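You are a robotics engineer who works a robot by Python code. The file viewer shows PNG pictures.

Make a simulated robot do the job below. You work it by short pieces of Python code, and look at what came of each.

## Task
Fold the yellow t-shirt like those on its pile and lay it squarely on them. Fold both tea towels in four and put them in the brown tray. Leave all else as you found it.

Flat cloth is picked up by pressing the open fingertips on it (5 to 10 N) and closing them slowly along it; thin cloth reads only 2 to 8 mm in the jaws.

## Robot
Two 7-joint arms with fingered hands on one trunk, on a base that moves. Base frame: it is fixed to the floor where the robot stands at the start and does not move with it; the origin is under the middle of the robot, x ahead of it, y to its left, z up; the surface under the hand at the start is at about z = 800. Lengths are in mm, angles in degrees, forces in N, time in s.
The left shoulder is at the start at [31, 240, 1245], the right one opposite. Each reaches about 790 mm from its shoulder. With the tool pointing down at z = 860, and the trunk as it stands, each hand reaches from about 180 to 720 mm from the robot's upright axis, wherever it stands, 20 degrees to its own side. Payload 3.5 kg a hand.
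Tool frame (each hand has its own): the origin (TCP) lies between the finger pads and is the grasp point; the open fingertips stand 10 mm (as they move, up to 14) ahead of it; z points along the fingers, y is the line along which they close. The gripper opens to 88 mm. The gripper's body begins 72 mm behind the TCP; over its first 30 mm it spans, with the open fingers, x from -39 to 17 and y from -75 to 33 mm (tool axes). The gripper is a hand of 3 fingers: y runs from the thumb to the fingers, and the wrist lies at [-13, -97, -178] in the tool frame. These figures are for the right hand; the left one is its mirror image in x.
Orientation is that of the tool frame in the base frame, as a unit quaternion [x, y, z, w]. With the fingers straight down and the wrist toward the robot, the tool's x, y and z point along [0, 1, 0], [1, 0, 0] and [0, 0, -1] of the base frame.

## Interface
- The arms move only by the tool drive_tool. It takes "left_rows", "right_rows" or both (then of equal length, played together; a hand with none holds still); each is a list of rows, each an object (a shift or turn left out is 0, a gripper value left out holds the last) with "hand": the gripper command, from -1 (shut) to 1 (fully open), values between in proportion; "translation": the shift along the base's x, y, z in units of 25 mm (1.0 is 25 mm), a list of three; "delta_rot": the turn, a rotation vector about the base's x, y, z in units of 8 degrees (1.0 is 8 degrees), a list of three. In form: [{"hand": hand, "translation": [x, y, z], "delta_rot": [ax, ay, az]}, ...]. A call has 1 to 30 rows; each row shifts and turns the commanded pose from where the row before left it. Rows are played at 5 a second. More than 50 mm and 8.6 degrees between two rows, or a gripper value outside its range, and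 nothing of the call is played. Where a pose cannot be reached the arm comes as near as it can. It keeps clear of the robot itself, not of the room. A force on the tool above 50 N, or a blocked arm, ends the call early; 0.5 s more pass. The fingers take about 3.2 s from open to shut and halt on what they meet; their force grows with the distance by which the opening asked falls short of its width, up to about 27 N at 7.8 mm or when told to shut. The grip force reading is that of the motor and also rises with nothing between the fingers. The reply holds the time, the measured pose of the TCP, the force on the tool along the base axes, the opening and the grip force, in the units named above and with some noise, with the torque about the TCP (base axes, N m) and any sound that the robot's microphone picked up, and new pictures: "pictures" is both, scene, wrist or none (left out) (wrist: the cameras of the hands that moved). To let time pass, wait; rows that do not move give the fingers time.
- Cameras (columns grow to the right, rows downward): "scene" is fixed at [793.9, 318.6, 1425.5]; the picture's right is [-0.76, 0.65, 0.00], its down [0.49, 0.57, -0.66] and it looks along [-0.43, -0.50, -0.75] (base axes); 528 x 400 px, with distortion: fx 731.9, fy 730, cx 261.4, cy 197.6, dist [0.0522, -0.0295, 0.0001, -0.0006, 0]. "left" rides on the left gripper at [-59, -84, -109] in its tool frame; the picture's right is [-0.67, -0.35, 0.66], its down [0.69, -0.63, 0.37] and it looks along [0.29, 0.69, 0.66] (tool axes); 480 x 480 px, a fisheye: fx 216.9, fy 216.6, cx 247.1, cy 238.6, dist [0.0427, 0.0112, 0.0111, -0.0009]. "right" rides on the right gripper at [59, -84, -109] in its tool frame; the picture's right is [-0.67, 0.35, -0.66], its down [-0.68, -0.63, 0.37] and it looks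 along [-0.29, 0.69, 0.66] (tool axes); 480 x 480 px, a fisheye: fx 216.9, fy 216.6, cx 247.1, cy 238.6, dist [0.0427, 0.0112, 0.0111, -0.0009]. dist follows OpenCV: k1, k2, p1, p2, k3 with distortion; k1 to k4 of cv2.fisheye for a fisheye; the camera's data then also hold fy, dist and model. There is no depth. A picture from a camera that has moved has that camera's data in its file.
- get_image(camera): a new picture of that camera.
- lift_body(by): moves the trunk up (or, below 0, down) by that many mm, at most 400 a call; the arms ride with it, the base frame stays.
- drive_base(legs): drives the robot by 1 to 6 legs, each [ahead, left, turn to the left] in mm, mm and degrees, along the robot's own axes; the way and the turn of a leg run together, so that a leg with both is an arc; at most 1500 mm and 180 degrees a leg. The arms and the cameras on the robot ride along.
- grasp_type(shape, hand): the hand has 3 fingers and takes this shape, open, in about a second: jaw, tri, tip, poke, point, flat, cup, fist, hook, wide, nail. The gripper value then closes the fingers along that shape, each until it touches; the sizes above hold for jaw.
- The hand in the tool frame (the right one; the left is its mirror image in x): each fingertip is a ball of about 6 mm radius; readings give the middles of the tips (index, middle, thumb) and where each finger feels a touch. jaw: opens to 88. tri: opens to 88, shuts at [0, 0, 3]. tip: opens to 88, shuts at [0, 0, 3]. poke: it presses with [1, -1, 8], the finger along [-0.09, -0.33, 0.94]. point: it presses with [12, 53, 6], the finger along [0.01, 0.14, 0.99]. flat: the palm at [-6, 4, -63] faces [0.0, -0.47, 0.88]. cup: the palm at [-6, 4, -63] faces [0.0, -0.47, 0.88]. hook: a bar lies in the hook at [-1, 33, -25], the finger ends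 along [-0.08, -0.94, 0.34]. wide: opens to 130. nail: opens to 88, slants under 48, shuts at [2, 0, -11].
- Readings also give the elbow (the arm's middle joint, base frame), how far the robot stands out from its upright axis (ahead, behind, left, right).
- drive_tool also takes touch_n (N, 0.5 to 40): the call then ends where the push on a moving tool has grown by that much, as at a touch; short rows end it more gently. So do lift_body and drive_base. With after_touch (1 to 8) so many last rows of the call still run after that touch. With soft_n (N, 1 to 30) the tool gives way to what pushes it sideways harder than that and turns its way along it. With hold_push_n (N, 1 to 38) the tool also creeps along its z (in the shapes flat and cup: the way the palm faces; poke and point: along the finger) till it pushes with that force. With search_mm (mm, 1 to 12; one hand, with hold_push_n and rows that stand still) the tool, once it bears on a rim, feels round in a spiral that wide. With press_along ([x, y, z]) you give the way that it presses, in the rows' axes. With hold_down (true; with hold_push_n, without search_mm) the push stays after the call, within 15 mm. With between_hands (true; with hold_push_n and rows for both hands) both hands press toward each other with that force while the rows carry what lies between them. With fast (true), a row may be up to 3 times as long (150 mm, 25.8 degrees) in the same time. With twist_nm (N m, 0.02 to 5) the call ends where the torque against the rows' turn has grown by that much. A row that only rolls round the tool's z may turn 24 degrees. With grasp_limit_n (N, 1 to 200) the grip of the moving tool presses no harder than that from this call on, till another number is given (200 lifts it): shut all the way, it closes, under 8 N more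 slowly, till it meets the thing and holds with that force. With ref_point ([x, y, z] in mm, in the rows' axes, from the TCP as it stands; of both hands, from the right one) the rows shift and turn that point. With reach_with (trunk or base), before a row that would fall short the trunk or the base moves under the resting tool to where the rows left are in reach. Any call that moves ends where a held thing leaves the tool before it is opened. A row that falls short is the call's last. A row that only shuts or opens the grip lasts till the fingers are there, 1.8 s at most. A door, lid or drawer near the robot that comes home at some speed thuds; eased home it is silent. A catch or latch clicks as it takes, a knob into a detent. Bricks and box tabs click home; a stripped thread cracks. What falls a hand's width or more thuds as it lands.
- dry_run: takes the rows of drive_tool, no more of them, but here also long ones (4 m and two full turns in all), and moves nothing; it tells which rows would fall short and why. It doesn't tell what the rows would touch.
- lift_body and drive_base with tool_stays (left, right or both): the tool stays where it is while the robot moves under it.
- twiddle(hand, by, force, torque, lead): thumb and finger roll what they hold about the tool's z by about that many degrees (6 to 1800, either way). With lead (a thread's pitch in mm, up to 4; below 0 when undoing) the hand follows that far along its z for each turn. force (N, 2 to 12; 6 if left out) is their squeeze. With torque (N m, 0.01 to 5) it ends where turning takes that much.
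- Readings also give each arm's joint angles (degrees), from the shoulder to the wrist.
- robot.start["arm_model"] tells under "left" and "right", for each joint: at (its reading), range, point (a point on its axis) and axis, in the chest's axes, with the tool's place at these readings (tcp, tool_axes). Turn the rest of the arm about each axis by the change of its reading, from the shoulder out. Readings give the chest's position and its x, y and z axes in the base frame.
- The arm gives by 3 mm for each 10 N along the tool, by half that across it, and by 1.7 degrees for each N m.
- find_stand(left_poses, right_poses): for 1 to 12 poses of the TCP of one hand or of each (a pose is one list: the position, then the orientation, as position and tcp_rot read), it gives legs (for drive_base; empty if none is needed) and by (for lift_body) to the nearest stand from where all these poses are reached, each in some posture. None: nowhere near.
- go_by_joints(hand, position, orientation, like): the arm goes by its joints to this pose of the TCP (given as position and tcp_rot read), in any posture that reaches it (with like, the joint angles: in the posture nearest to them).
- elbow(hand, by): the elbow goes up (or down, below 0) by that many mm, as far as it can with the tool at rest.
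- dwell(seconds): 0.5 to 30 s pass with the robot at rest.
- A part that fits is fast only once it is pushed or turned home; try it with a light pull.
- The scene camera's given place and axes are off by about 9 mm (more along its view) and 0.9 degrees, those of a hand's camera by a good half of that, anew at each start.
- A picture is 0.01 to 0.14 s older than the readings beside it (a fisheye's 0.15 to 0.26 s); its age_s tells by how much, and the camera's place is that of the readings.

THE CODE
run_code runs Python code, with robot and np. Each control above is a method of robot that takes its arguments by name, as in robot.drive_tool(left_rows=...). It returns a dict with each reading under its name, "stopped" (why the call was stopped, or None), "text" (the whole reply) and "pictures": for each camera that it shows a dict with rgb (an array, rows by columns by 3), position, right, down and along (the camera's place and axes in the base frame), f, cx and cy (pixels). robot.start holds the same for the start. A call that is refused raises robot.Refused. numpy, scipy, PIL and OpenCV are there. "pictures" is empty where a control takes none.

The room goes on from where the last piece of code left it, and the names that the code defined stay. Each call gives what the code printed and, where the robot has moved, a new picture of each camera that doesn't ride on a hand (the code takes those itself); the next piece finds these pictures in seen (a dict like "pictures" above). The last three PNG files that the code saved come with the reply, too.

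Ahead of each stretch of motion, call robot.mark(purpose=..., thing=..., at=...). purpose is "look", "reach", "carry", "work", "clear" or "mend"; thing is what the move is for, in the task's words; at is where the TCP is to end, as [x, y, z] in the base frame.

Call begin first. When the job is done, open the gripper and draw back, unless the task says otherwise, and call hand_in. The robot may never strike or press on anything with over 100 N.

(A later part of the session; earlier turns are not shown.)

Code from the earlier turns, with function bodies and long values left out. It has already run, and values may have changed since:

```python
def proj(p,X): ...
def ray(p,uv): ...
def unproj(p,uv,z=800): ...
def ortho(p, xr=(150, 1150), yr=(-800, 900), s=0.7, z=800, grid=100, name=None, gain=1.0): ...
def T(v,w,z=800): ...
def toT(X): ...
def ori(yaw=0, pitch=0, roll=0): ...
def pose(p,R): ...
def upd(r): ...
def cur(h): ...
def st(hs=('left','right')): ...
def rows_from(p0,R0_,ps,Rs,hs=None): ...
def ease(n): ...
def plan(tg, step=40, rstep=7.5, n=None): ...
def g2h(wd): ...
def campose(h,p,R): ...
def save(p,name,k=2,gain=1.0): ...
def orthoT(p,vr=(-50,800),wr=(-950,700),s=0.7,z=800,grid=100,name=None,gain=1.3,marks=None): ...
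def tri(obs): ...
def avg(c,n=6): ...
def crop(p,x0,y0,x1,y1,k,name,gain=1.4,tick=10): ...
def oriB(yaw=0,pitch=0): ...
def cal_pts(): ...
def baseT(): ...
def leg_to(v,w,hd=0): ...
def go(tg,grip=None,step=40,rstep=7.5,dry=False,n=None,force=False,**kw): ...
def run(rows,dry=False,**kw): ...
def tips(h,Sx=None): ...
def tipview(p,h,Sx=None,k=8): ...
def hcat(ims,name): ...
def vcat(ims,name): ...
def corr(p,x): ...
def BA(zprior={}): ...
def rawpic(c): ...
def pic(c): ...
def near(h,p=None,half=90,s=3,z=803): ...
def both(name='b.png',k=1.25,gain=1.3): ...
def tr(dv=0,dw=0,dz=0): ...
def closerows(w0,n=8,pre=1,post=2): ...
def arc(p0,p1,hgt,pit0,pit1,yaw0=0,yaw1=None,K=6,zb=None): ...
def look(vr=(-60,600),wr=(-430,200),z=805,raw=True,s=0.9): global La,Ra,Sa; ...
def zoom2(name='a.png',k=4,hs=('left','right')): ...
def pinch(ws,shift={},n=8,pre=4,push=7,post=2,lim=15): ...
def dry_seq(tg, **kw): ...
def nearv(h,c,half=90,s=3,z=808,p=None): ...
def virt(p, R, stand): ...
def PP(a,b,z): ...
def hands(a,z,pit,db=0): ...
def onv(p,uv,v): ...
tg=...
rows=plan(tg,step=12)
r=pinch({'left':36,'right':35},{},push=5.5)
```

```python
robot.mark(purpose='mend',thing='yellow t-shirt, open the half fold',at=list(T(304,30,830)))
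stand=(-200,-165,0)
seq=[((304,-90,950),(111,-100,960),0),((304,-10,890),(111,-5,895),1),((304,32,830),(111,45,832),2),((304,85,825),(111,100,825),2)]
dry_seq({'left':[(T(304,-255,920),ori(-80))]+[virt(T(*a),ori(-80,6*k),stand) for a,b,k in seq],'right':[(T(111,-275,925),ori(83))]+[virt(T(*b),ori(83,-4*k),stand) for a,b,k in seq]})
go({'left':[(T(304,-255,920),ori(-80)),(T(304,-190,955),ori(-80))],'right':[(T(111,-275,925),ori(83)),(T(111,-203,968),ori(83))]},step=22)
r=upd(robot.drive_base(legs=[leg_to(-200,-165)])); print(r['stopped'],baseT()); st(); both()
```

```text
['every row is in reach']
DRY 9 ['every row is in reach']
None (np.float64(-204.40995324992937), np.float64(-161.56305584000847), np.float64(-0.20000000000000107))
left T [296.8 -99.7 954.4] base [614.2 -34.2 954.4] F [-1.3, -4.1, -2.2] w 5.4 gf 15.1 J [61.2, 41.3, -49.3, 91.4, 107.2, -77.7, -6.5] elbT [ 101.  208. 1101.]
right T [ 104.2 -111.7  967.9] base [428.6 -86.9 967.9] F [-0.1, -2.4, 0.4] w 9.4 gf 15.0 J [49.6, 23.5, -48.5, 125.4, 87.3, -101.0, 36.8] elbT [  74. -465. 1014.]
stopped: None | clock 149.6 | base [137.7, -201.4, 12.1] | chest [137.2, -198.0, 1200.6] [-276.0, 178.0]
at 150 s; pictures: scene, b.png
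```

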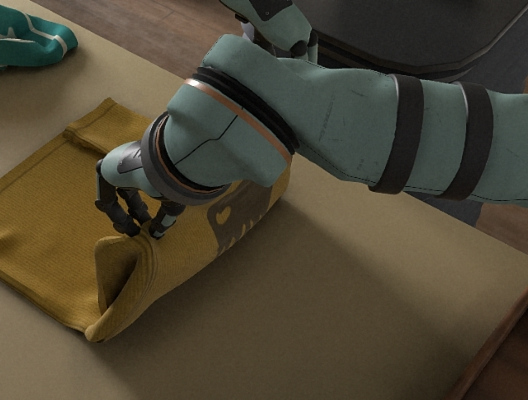

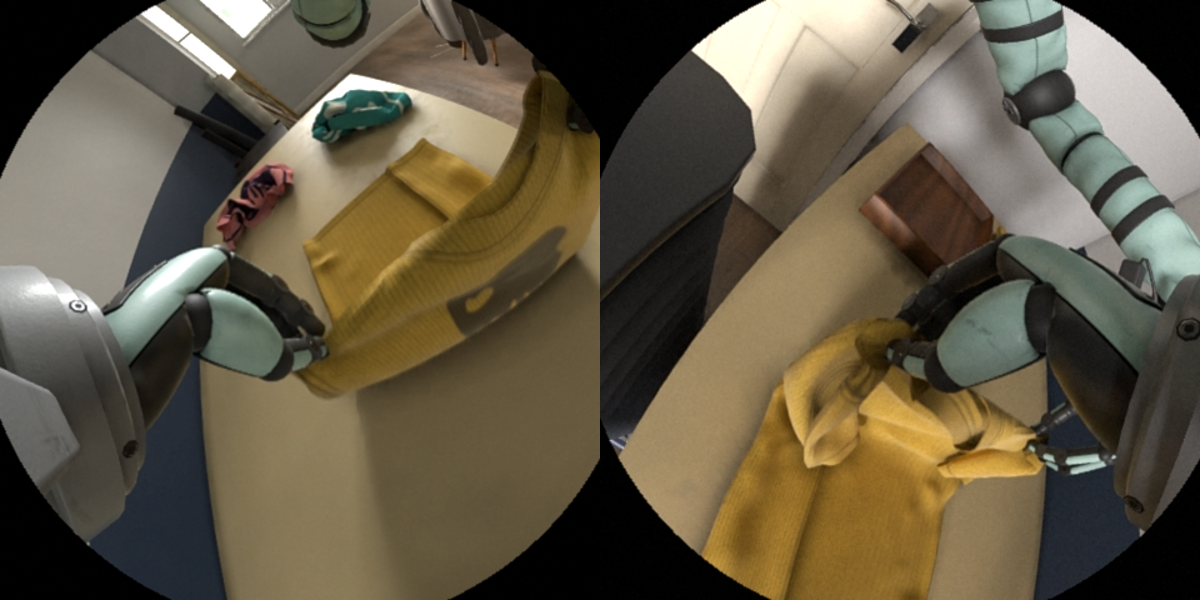

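```python
go({'left':[(T(302,-15,890),ori(-80,6)),(T(305,25,845),ori(-80,12)),(T(305,42,828),ori(-80,16))],'right':[(T(109,-10,898),ori(83,-4)),(T(111,38,848),ori(83,-8)),(T(111,58,830),ori(83,-12))]},step=20); st(); look(vr=(0,550),wr=(-450,200),z=808,s=0.9)
```

```text
DRY 11 ['every row is in reach']
left T [304.6  39.5 828. ] base [592.2 103.5 828. ] F [-1.8, -2.5, 0.4] w 5.4 gf 15.2 J [36.5, 43.5, -32.5, 72.2, 124.4, -73.9, -55.7] elbT [  15.  252. 1023.]
right T [110.7  55.1 829.7] base [399.4  77.4 829.7] F [-0.4, -1.2, 1.5] w 9.4 gf 14.9 J [63.8, -7.1, -71.9, 72.4, 72.5, -77.4, 26.5] elbT [  77. -290. 1041.]
stopped: None | clock 152.9 | base [137.8, -201.7, 12.1] | chest [137.2, -200.3, 1201.2] [-276.0, 178.0]
at 153 s; pictures: scene, a.png, c.png, b.png
```

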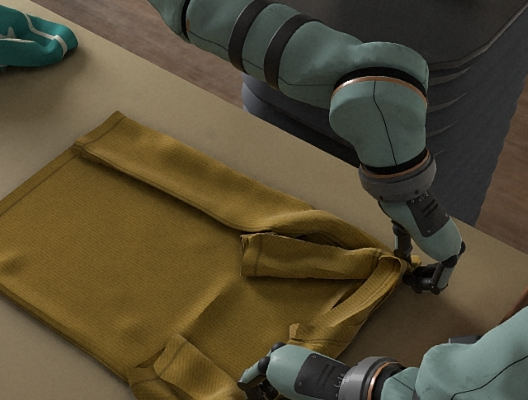

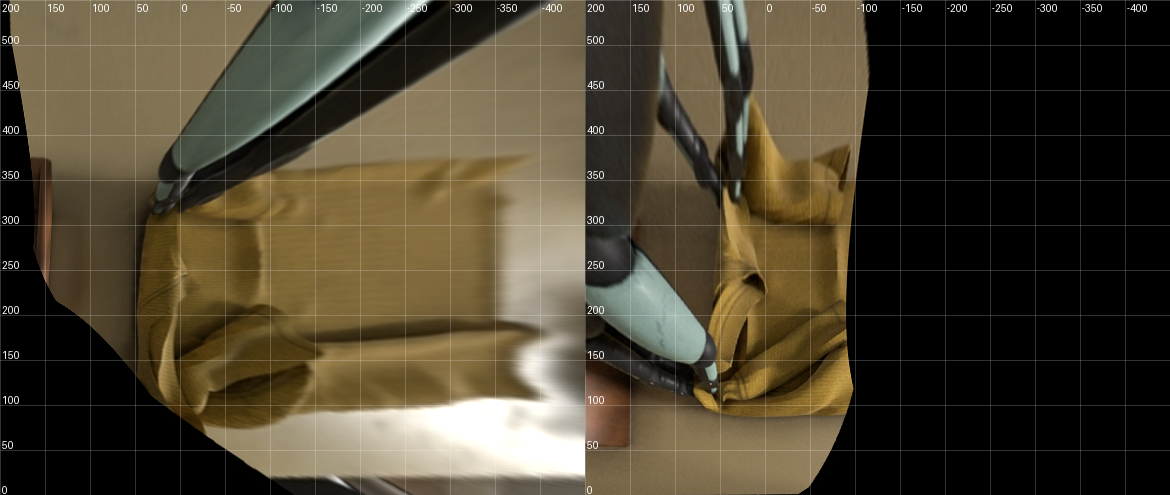

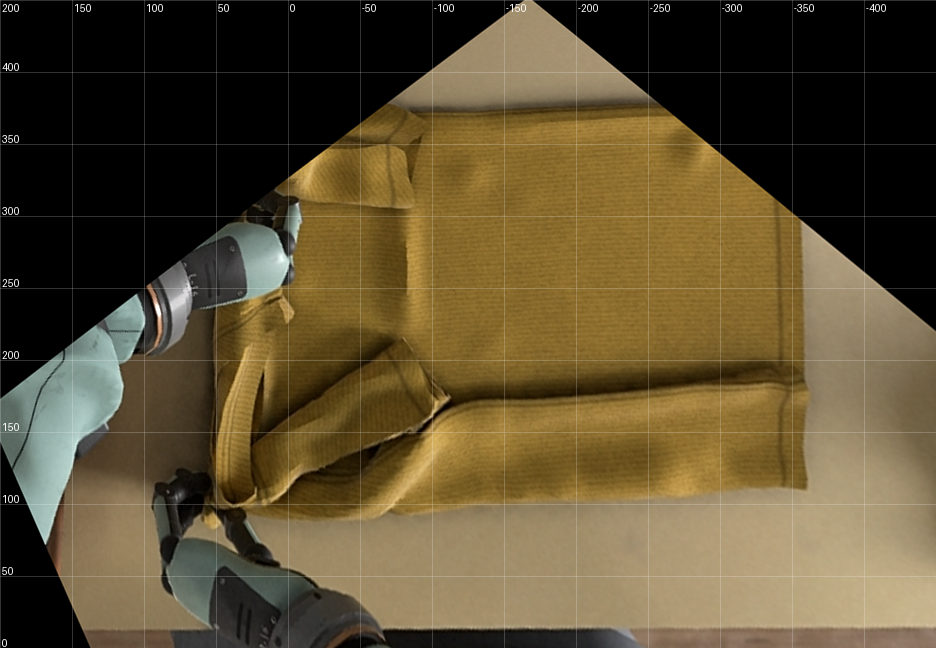

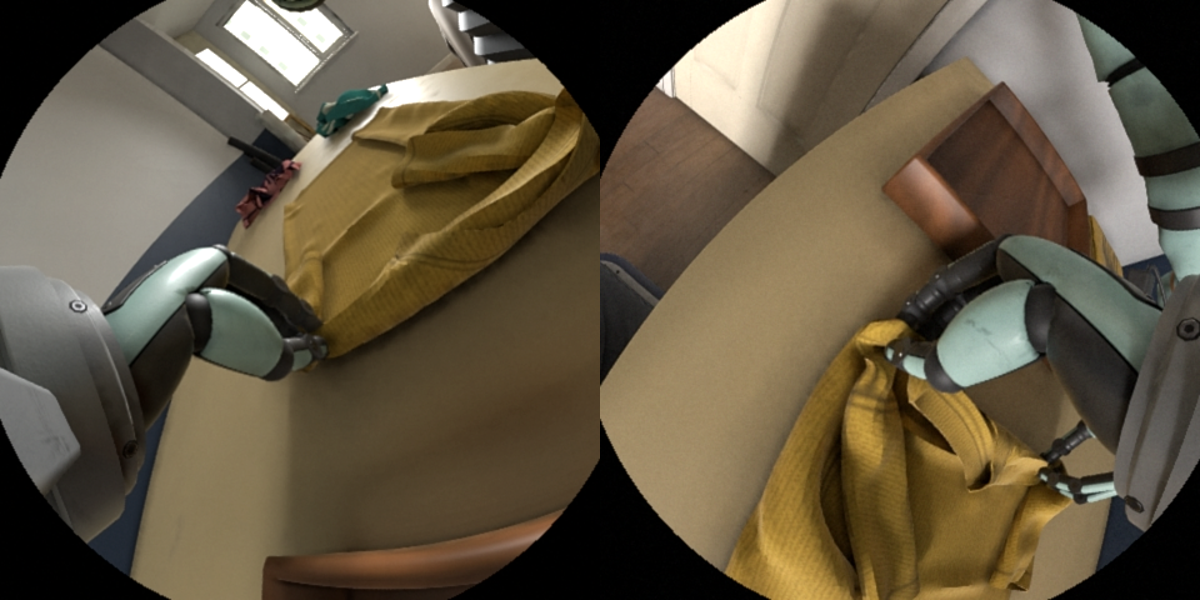

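```python
robot.mark(purpose='mend',thing='yellow t-shirt, let go of the shoulders',at=list(T(200,-30,890)))
tg={'left':[(T(305,46,835),ori(-80,16)),(T(305,58,880),ori(-70,10)),(T(320,70,915),ori(-35,0))],'right':[(T(111,62,836),ori(83,-12)),(T(111,72,880),ori(75,-8)),(T(170,-50,900),ori(25,0))]}
rows=plan(tg,step=20)
for h in rows: rows[h].insert(0,{'hand':g2h(30)})
rows['right'][5]['hand']=g2h(84)
r=run(rows,dry=True)
if 'every row' in r['text']: run(rows)
st(); look(vr=(0,550),wr=(-450,200),z=808,s=0.9)
```

```text
DRY 15 ['every row is in reach']
left T [320.   69.6 915.1] base [600.8 136.2 915.1] F [-1.8, -1.7, -1.9] w 30.1 gf 0.1 J [43.6, 60.8, -41.9, 101.5, 82.2, -63.8, 26.1] elbT [  15.  306. 1099.]
right T [169.9 -49.6 899.7] base [479.6 -12.3 899.7] F [-1.5, 1.2, 1.0] w 81.1 gf 0.0 J [79.3, 16.0, -85.2, 106.4, 62.7, -95.2, 116.8] elbT [ 142. -381. 1125.]
stopped: None | clock 157.2 | base [137.8, -201.7, 12.1] | chest [137.6, -200.5, 1200.2] [-276.0, 178.0]
at 157 s; pictures: scene, a.png, c.png, b.png
```

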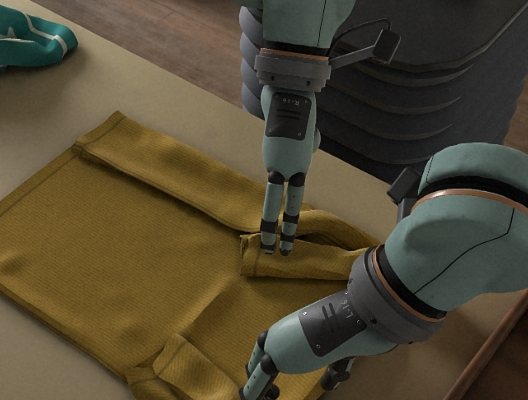

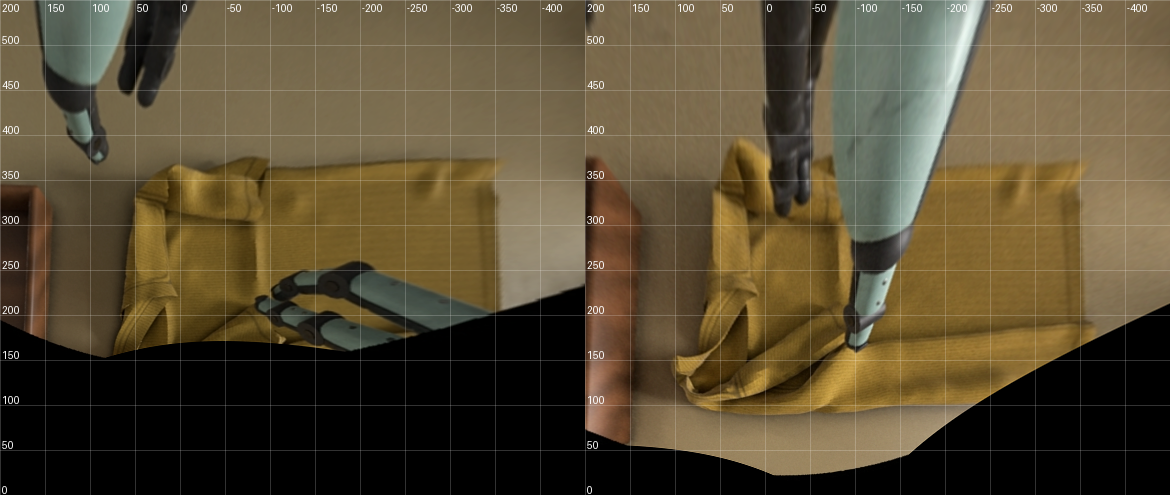

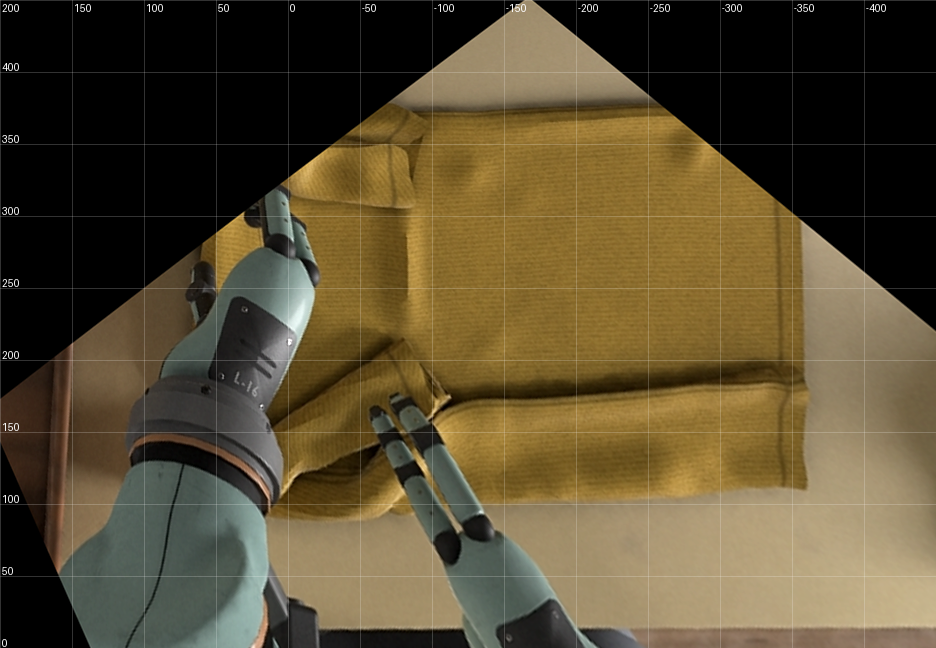

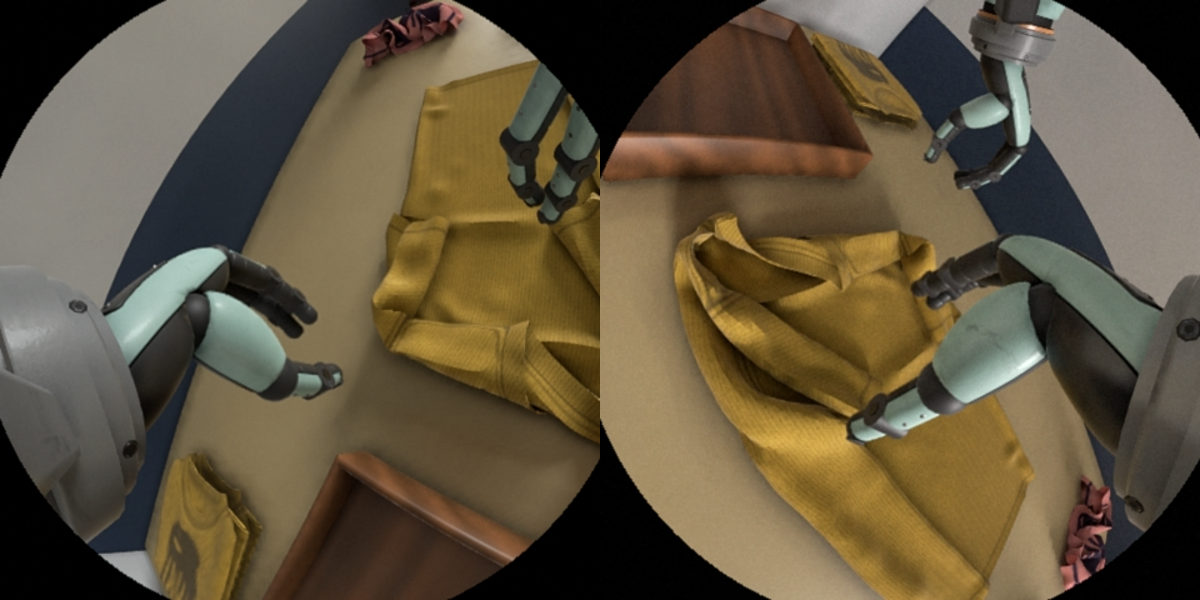

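```python
La=avg('left',8);Ra=avg('right',8);Sa=avg('scene',8)
crop(La,280,140,480,370,4,'a.png',1.7,tick=20)
crop(Ra,45,150,305,400,4,'b.png',1.5,tick=20)
crop(Sa,100,180,400,400,3,'c.png',1.8,tick=20)
```

```text
at 157 s; pictures: a.png, b.png, c.png
```

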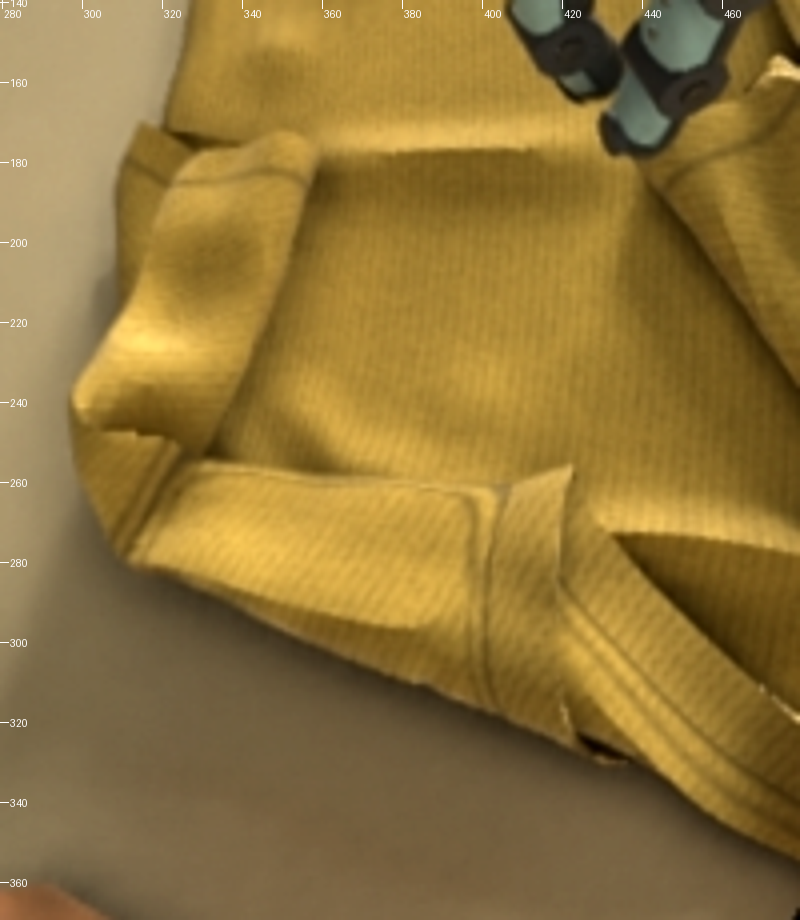

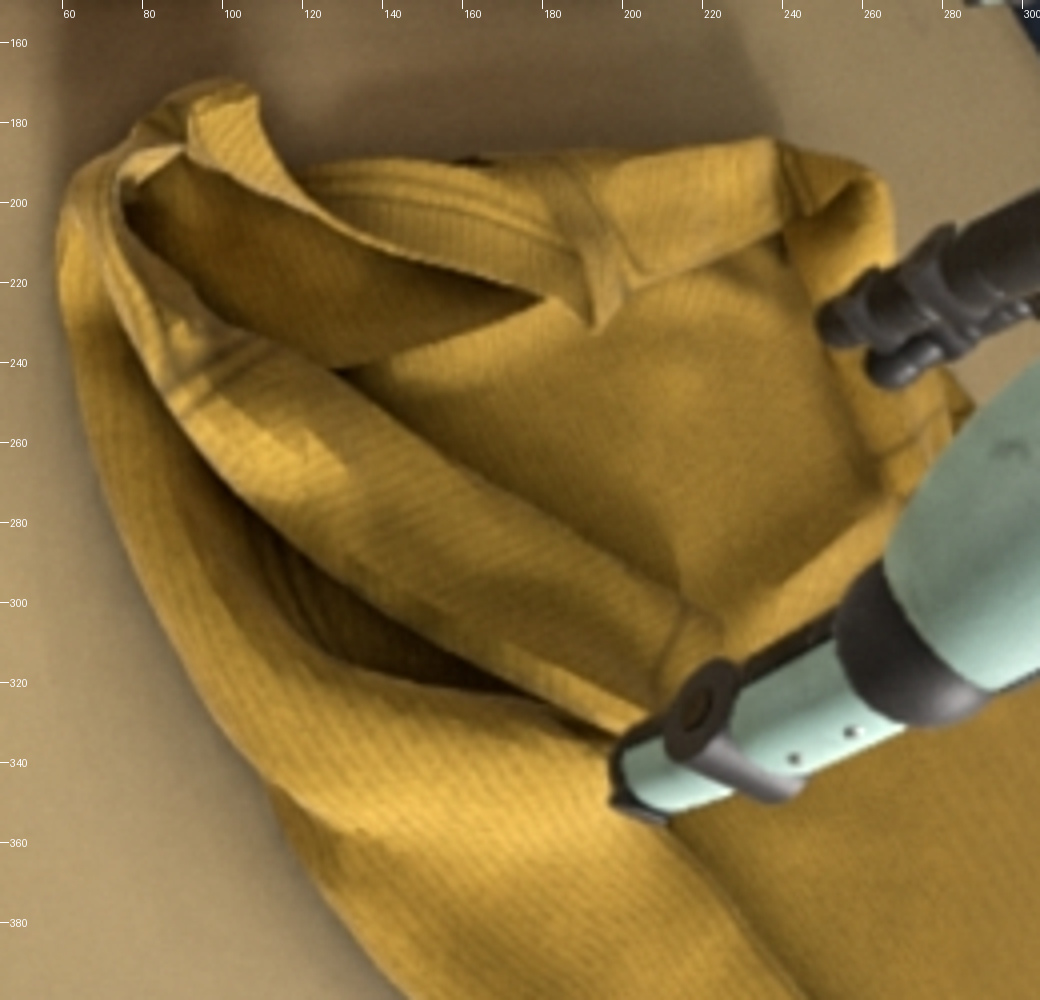

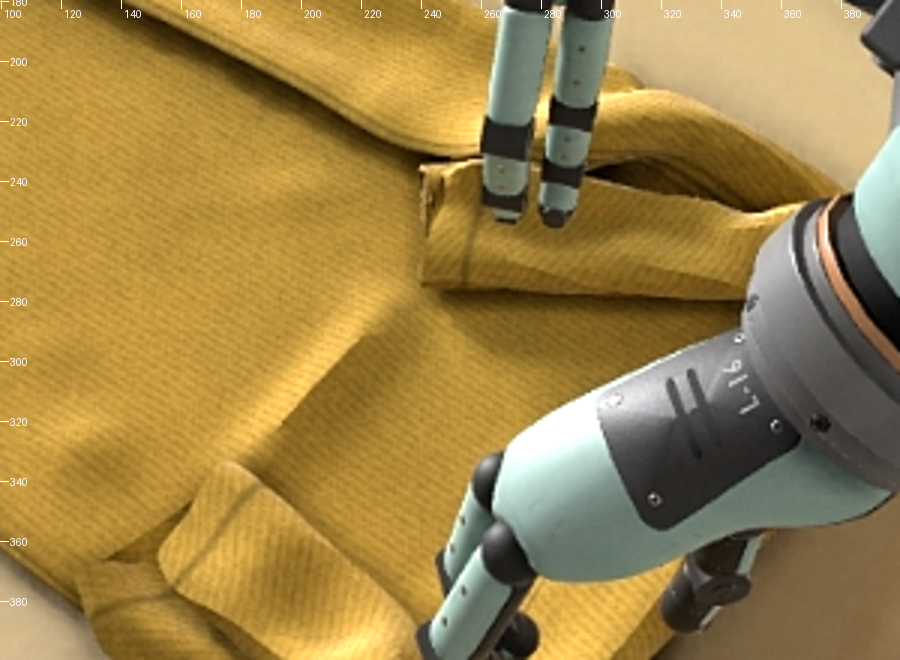

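```python
robot.mark(purpose='mend',thing='yellow t-shirt, stroke the shoulders flat',at=list(T(195,118,818)))
go({'left':[(T(400,120,940),ori(-25)),(T(410,150,950),ori(-20))],'right':[(T(195,-25,870),ori(18)),(T(198,-16,836),ori(14))]},step=25)
go({'right':[(T(200,-12,822),ori(14)),(T(200,30,819),ori(14)),(T(198,80,817),ori(14)),(T(196,113,815),ori(14)),(T(196,108,860),ori(14)),(T(190,40,890),ori(14))]},step=12)
st(); look(vr=(0,550),wr=(-450,200),z=808,s=0.9)
```

```text
DRY 6 ['every row is in reach']
DRY 24 ["right hand would fall short: row 10, 11, 12, 13 (row 10: the arm would meet the robot's body; short by 9.0 mm and 0.0 degrees; another posture of the arm reaches the last pose; with reach_with the robot looks for a place from which the rows are in reach)"]
Traceback (most recent call last):
  File "code56", line 4, in <module>
    go({'right':[(T(200,-12,822),ori(14)),(T(200,30,819),ori(14)),(T(198,80,817),ori(14)),(T(196,113,815),ori(14)),(T(196,108,860),ori(14)),(T(190,40,890),ori(14))]},step=12)
    ~~^^^^^^^^^^^^^^^^^^^^^^^^^^^^^^^^^^^^^^^^^^^^^^^^^^^^^^^^^^^^^^^^^^^^^^^^^^^^^^^^^^^^^^^^^^^^^^^^^^^^^^^^^^^^^^^^^^^^^^^^^^^^^^^^^^^^^^^^^^^^^^^^^^^^^^^^^^^^^^^^^^^^^^^^
  File "code10", line 12, in go
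    if 'every row is in reach' not in r['text'] and not force: raise RuntimeError('not in reach')
                                                               ^^^^^^^^^^^^^^^^^^^^^^^^^^^^^^^^^^
RuntimeError: not in reach
at 159 s; pictures: scene
```

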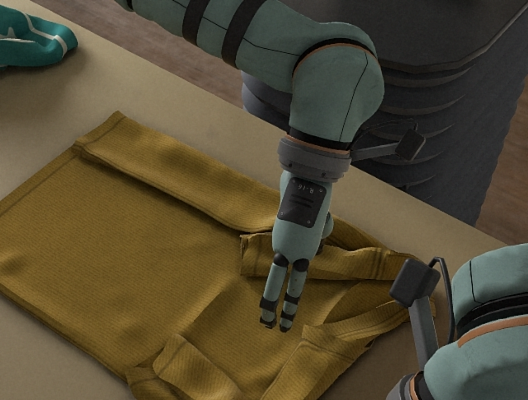

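```python
go({'right':[(T(200,-12,822),ori(14,0,3)),(T(200,30,819),ori(13,0,10)),(T(198,80,817),ori(11,0,16)),(T(196,113,815),ori(10,0,20)),(T(196,108,860),ori(10,0,18)),(T(190,20,890),ori(14,0,5))]},step=12)
st(); look(vr=(0,550),wr=(-450,200),z=808,s=0.9)
```

```text
DRY 27 ['every row is in reach']
left T [410.8 150.3 949.5] base [672.3 234.4 949.5] F [-3.0, -1.8, 0.0] w 30.1 gf 0.1 J [53.1, 58.1, -40.5, 78.6, 86.6, -66.1, 23.2] elbT [  48.  287. 1121.]
right T [190.6  19.4 889.6] base [485.1  59.6 889.6] F [-1.7, 1.2, 0.3] w 81.1 gf 0.1 J [86.2, 3.4, -89.0, 87.5, 64.9, -88.3, 126.8] elbT [ 132. -308. 1143.]
stopped: None | clock 164.7 | base [137.8, -201.7, 12.1] | chest [137.9, -200.2, 1200.8] [-276.0, 178.0]
at 165 s; pictures: scene, a.png, c.png, b.png
```

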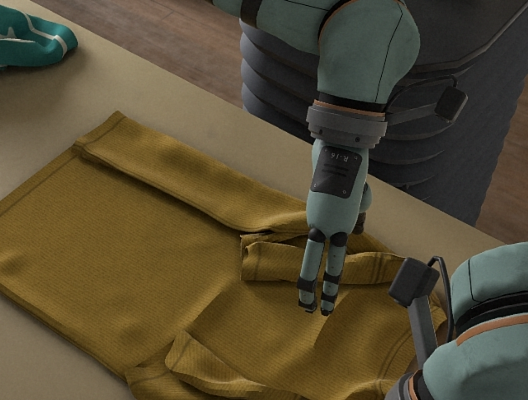

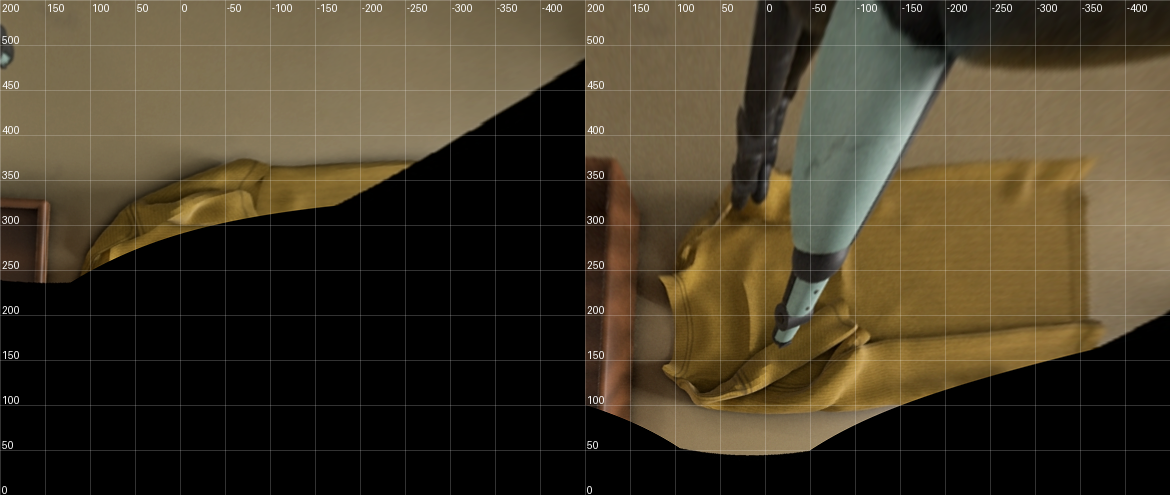

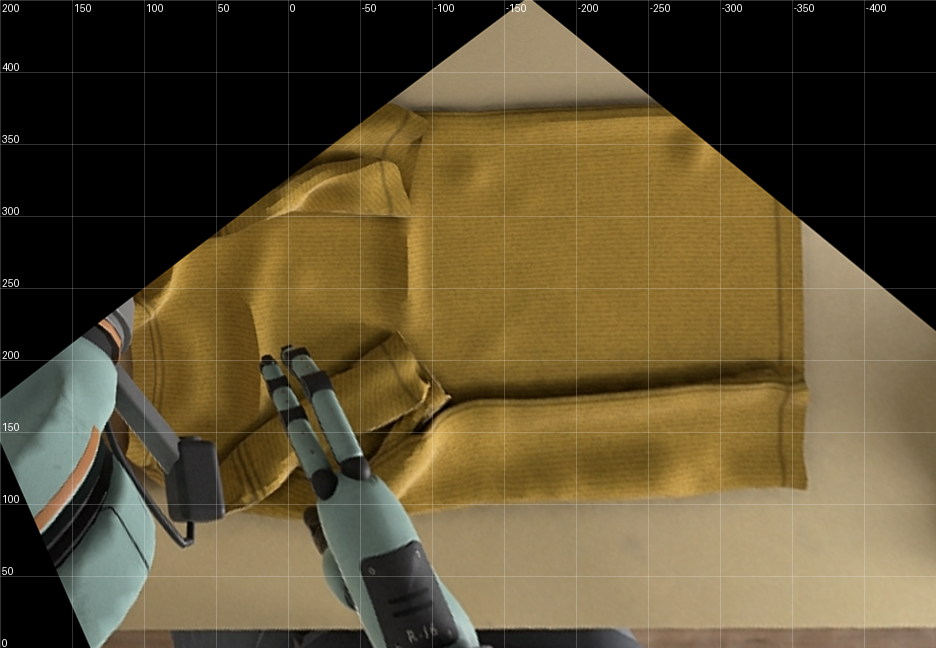

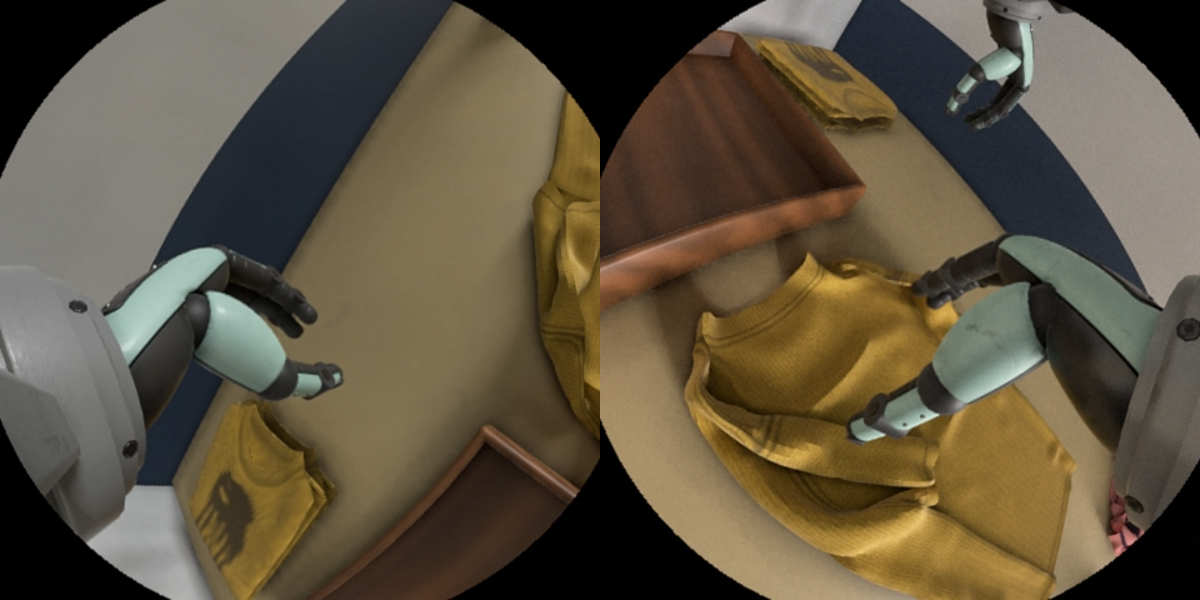

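```python
robot.mark(purpose='mend',thing='yellow t-shirt, near sleeve tip',at=list(T(188,-64,815)))
go({'right':[(T(188,-50,875),ori(32)),(T(188,-64,848),ori(38))]},grip={'right':34},n=9); st(['right'])
hcat([nearv('right',(180,-50),z=815,half=100,s=4)],'a.png'); both()
```

```text
DRY 9 ['every row is in reach']
right T [187.4 -63.2 848.8] base [499.6 -21.8 848.8] F [-2.0, 1.8, 3.6] w 32.7 gf 0.0 J [81.0, 19.7, -95.7, 101.7, 51.2, -69.3, 101.1] elbT [ 145. -399. 1135.]
stopped: None | clock 167.0 | base [137.8, -201.7, 12.1] | chest [138.0, -200.5, 1200.8] [-276.0, 178.0]
at 167 s; pictures: scene, a.png, b.png
```

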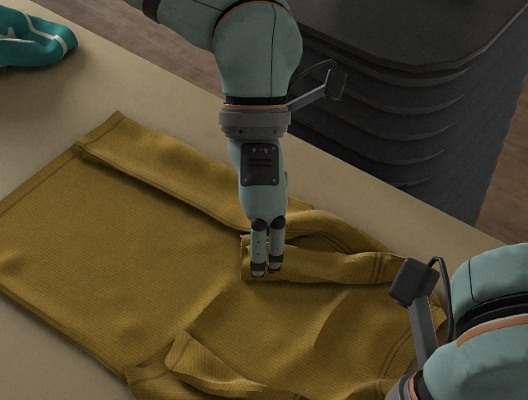

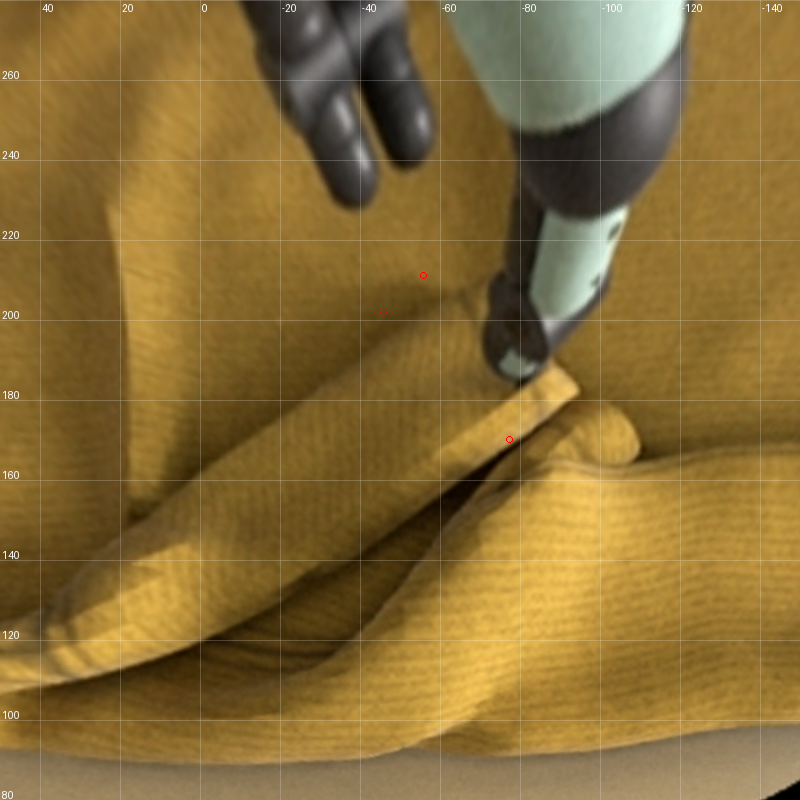

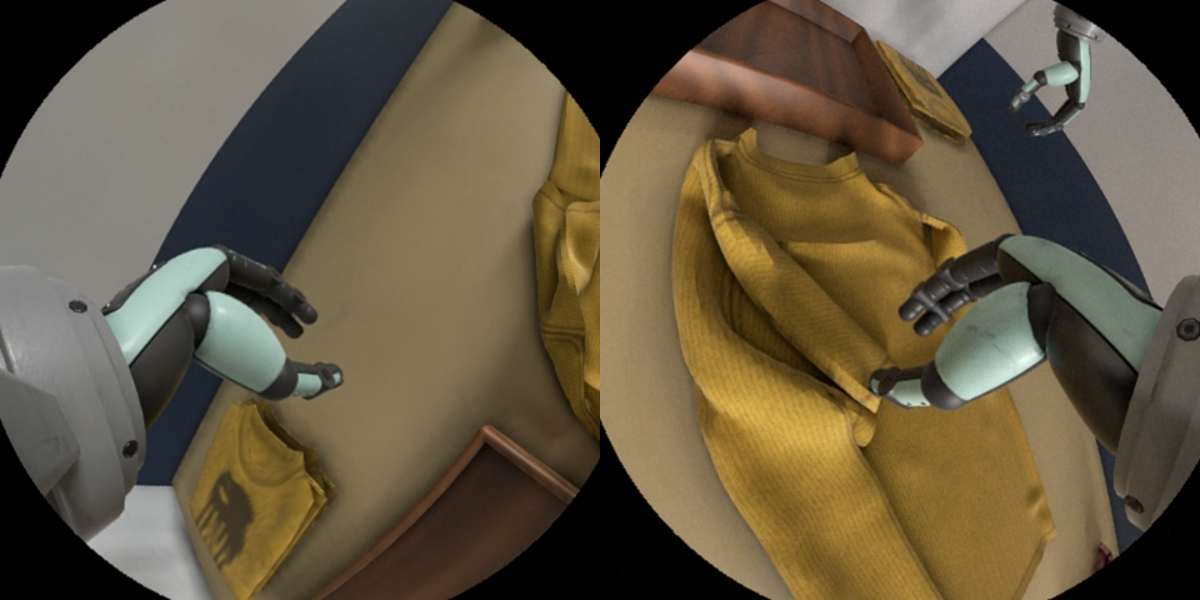

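```python
go({'right':[(T(184,-68,835),ori(38)),(T(184,-68,817),ori(38))]},grip={'right':27},step=8)
r=pinch({'right':27},{'right':4},push=5,n=7)
go({'right':[(T(190,-55,850),ori(36)),(T(195,-20,895),ori(30))]},step=16); st(['right']); both()
```

```text
DRY 5 ['every row is in reach']
right T [186.8 -66.2 811.8] base [499.6 -24.9 811.8] F [-1.7, -1.3, 5.9] w 8.4 gf 14.8 J [77.1, 18.2, -97.9, 97.4, 45.9, -65.5, 100.4] elbT [ 138. -398. 1111.]
stopped: None | clock 173.3 | base [137.8, -201.7, 12.1] | chest [137.6, -200.9, 1199.8] [-276.0, 178.0]
right [[4.9, 8.5, 2.6], [-9.1, 8.3, 1.6], [0.5, -3.7, 0.0]]
DRY 7 ['every row is in reach']
right T [195.  -19.  893.7] base [497.6  23.  893.7] F [0.3, -0.8, -0.9] w 7.0 gf 14.8 J [86.8, 12.8, -90.5, 96.7, 62.0, -79.6, 108.5] elbT [ 147. -353. 1156.]
stopped: None | clock 175.1 | base [137.8, -201.7, 12.1] | chest [138.2, -199.9, 1199.7] [-276.0, 179.0]
at 175 s; pictures: scene, b.png
```

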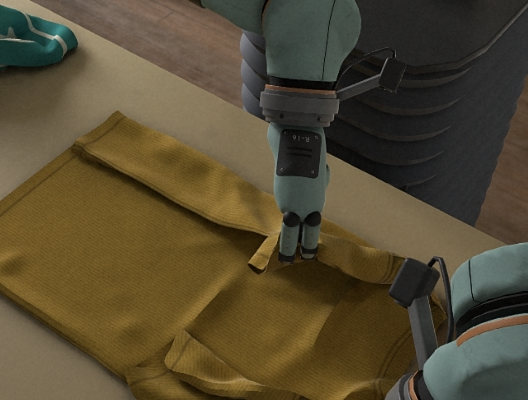

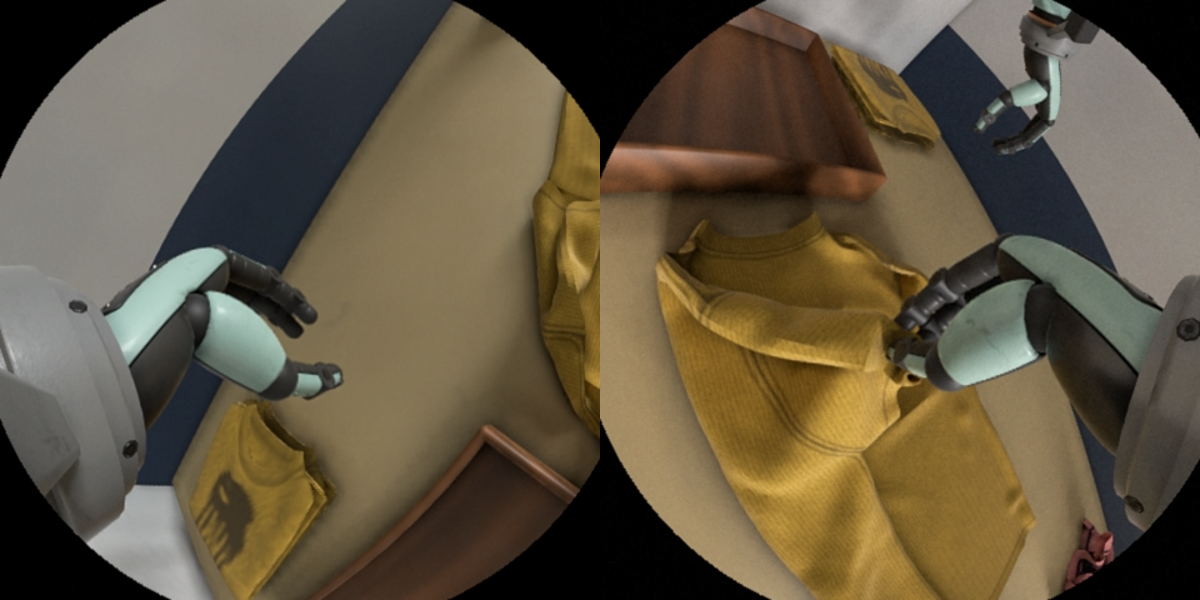

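```python
robot.mark(purpose='mend',thing='yellow t-shirt, lay the near sleeve flat',at=list(T(238,-14,826)))
go({'right':[(T(222,-14,865),ori(34)),(T(238,-14,826),ori(40))]},step=14)
tg={'right':[(T(242,-10,825),ori(42,8)),(T(255,4,823),ori(44,14)),(T(280,30,822),ori(44,14)),(T(285,30,870),ori(35,8)),(T(260,-120,900),ori(20,0))]}
rows=plan(tg,step=13)
rows['right'].insert(0,{'hand':g2h(34)})
r=run(rows,dry=True)
if 'every row' in r['text']: run(rows)
st(); look(vr=(0,550),wr=(-450,200),z=808,s=0.9)
```

```text
DRY 6 ['every row is in reach']
DRY 30 ['every row is in reach']
left T [410.8 150.5 949.4] base [672.3 234.6 949.4] F [-3.0, -1.6, -1.0] w 30.1 gf 0.0 J [53.2, 58.4, -40.4, 78.9, 86.8, -66.3, 23.3] elbT [  49.  288. 1120.]
right T [ 260.2 -121.   900.8] base [583.  -62.8 900.8] F [-0.7, 1.2, -0.2] w 33.8 gf 0.1 J [84.2, 29.3, -89.7, 102.7, 61.4, -77.8, 108.2] elbT [ 149. -441. 1168.]
stopped: None | clock 184.1 | base [137.8, -201.7, 12.1] | chest [138.7, -200.6, 1199.1] [-276.0, 179.0]
at 184 s; pictures: scene, a.png, c.png, b.png
```

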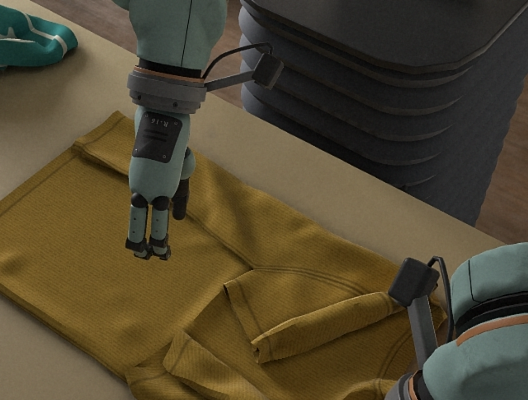

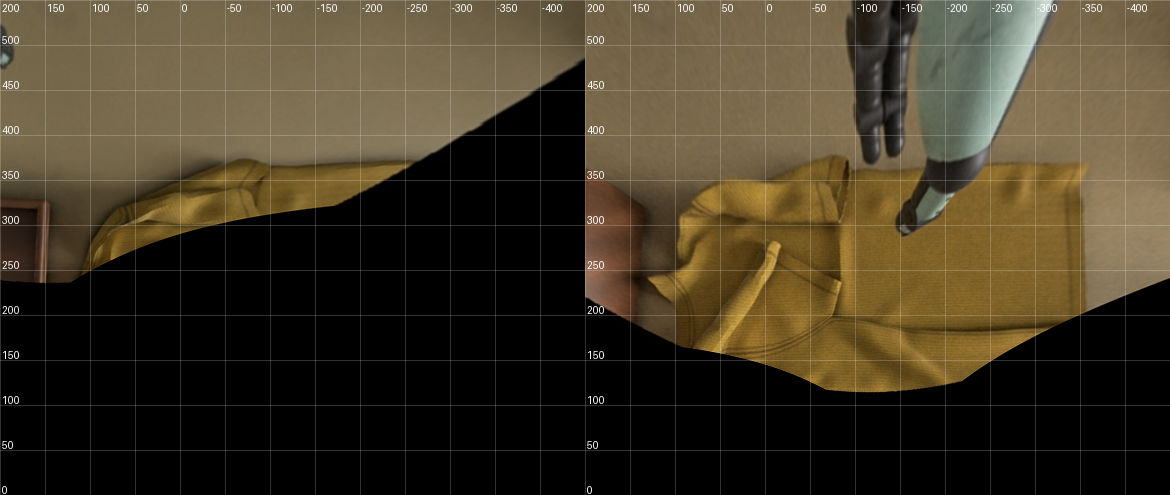

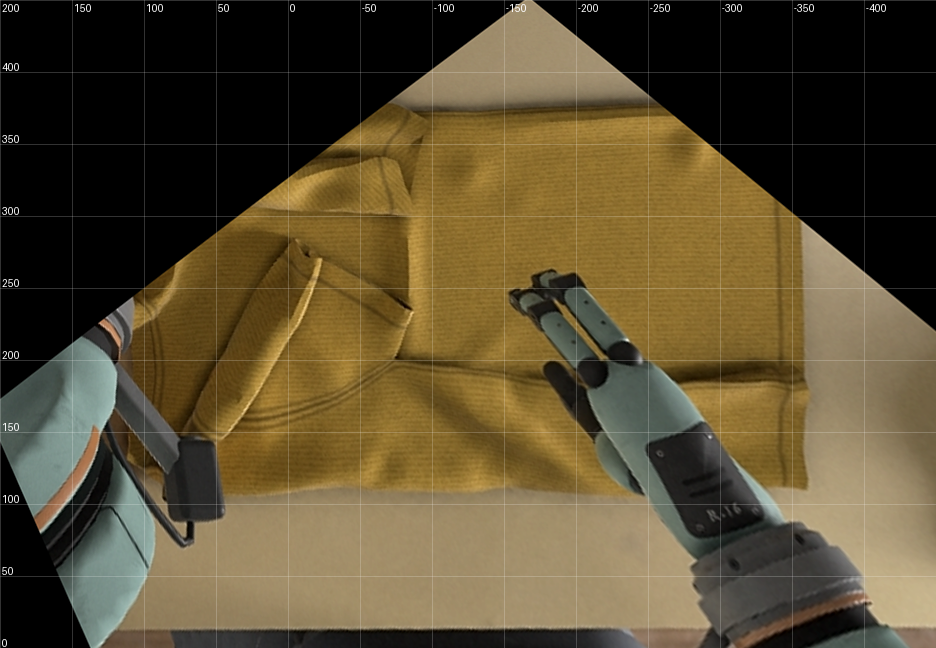

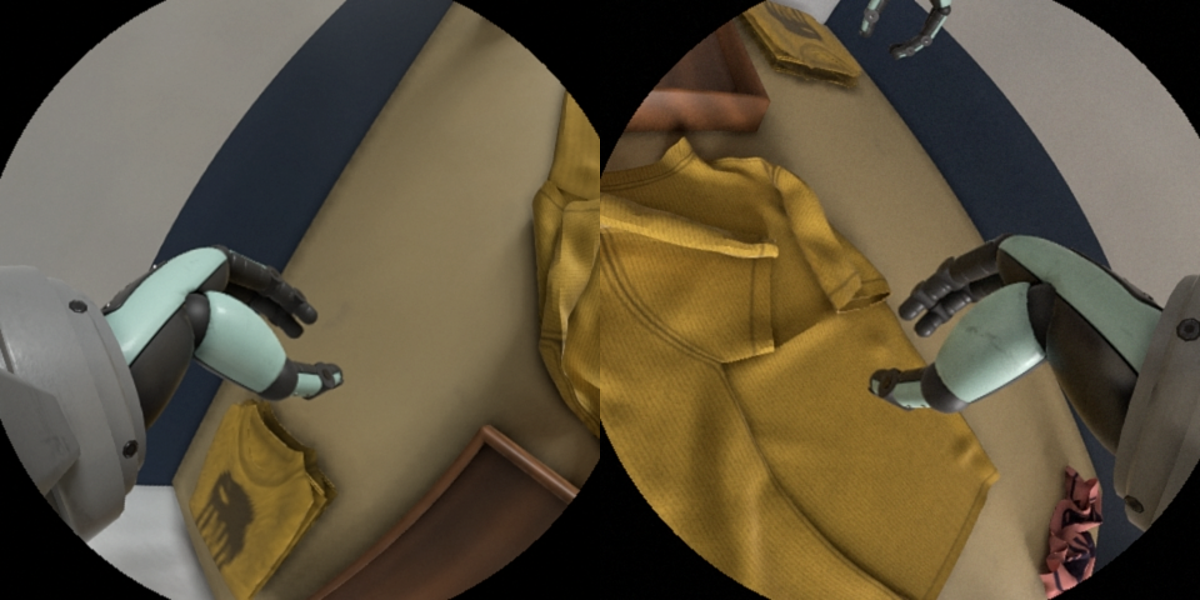

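```python
robot.mark(purpose='mend',thing='yellow t-shirt, smooth the near sleeve',at=list(T(232,48,821)))
go({'left':[(T(260,30,900),ori(-33)),(T(192,-12,850),ori(-35)),(T(194,-9,826),ori(-35))],'right':[(T(300,-250,900),ori(10)),(T(340,-330,885),ori(0)),(T(345,-340,880),ori(0))]},grip={'left':70,'right':30},step=25)
go({'left':[(T(200,0,821),ori(-35)),(T(218,26,820),ori(-35)),(T(234,50,820),ori(-35)),(T(250,50,865),ori(-40)),(T(315,-30,880),ori(-60))]},step=12)
st(); look(vr=(0,550),wr=(-450,200),z=808,s=0.9)
```

```text
DRY 14 ['every row is in reach']
DRY 23 ['every row is in reach']
left T [315.3 -30.6 880.8] base [617.6  37.3 880.8] F [-2.8, -3.3, -1.2] w 70.0 gf 0.0 J [53.6, 49.9, -55.0, 92.4, 92.3, -59.1, 1.0] elbT [  65.  254. 1089.]
right T [ 345.2 -340.3  880.1] base [ 712.8 -258.9  880.1] F [-1.8, 0.8, 1.3] w 30.3 gf 0.0 J [76.6, 54.9, -90.1, 99.6, 58.4, -63.7, 100.4] elbT [ 100. -570. 1180.]
stopped: None | clock 192.4 | base [137.8, -201.7, 12.1] | chest [138.6, -201.9, 1199.8] [-276.0, 179.0]
at 192 s; pictures: scene, a.png, c.png, b.png
```

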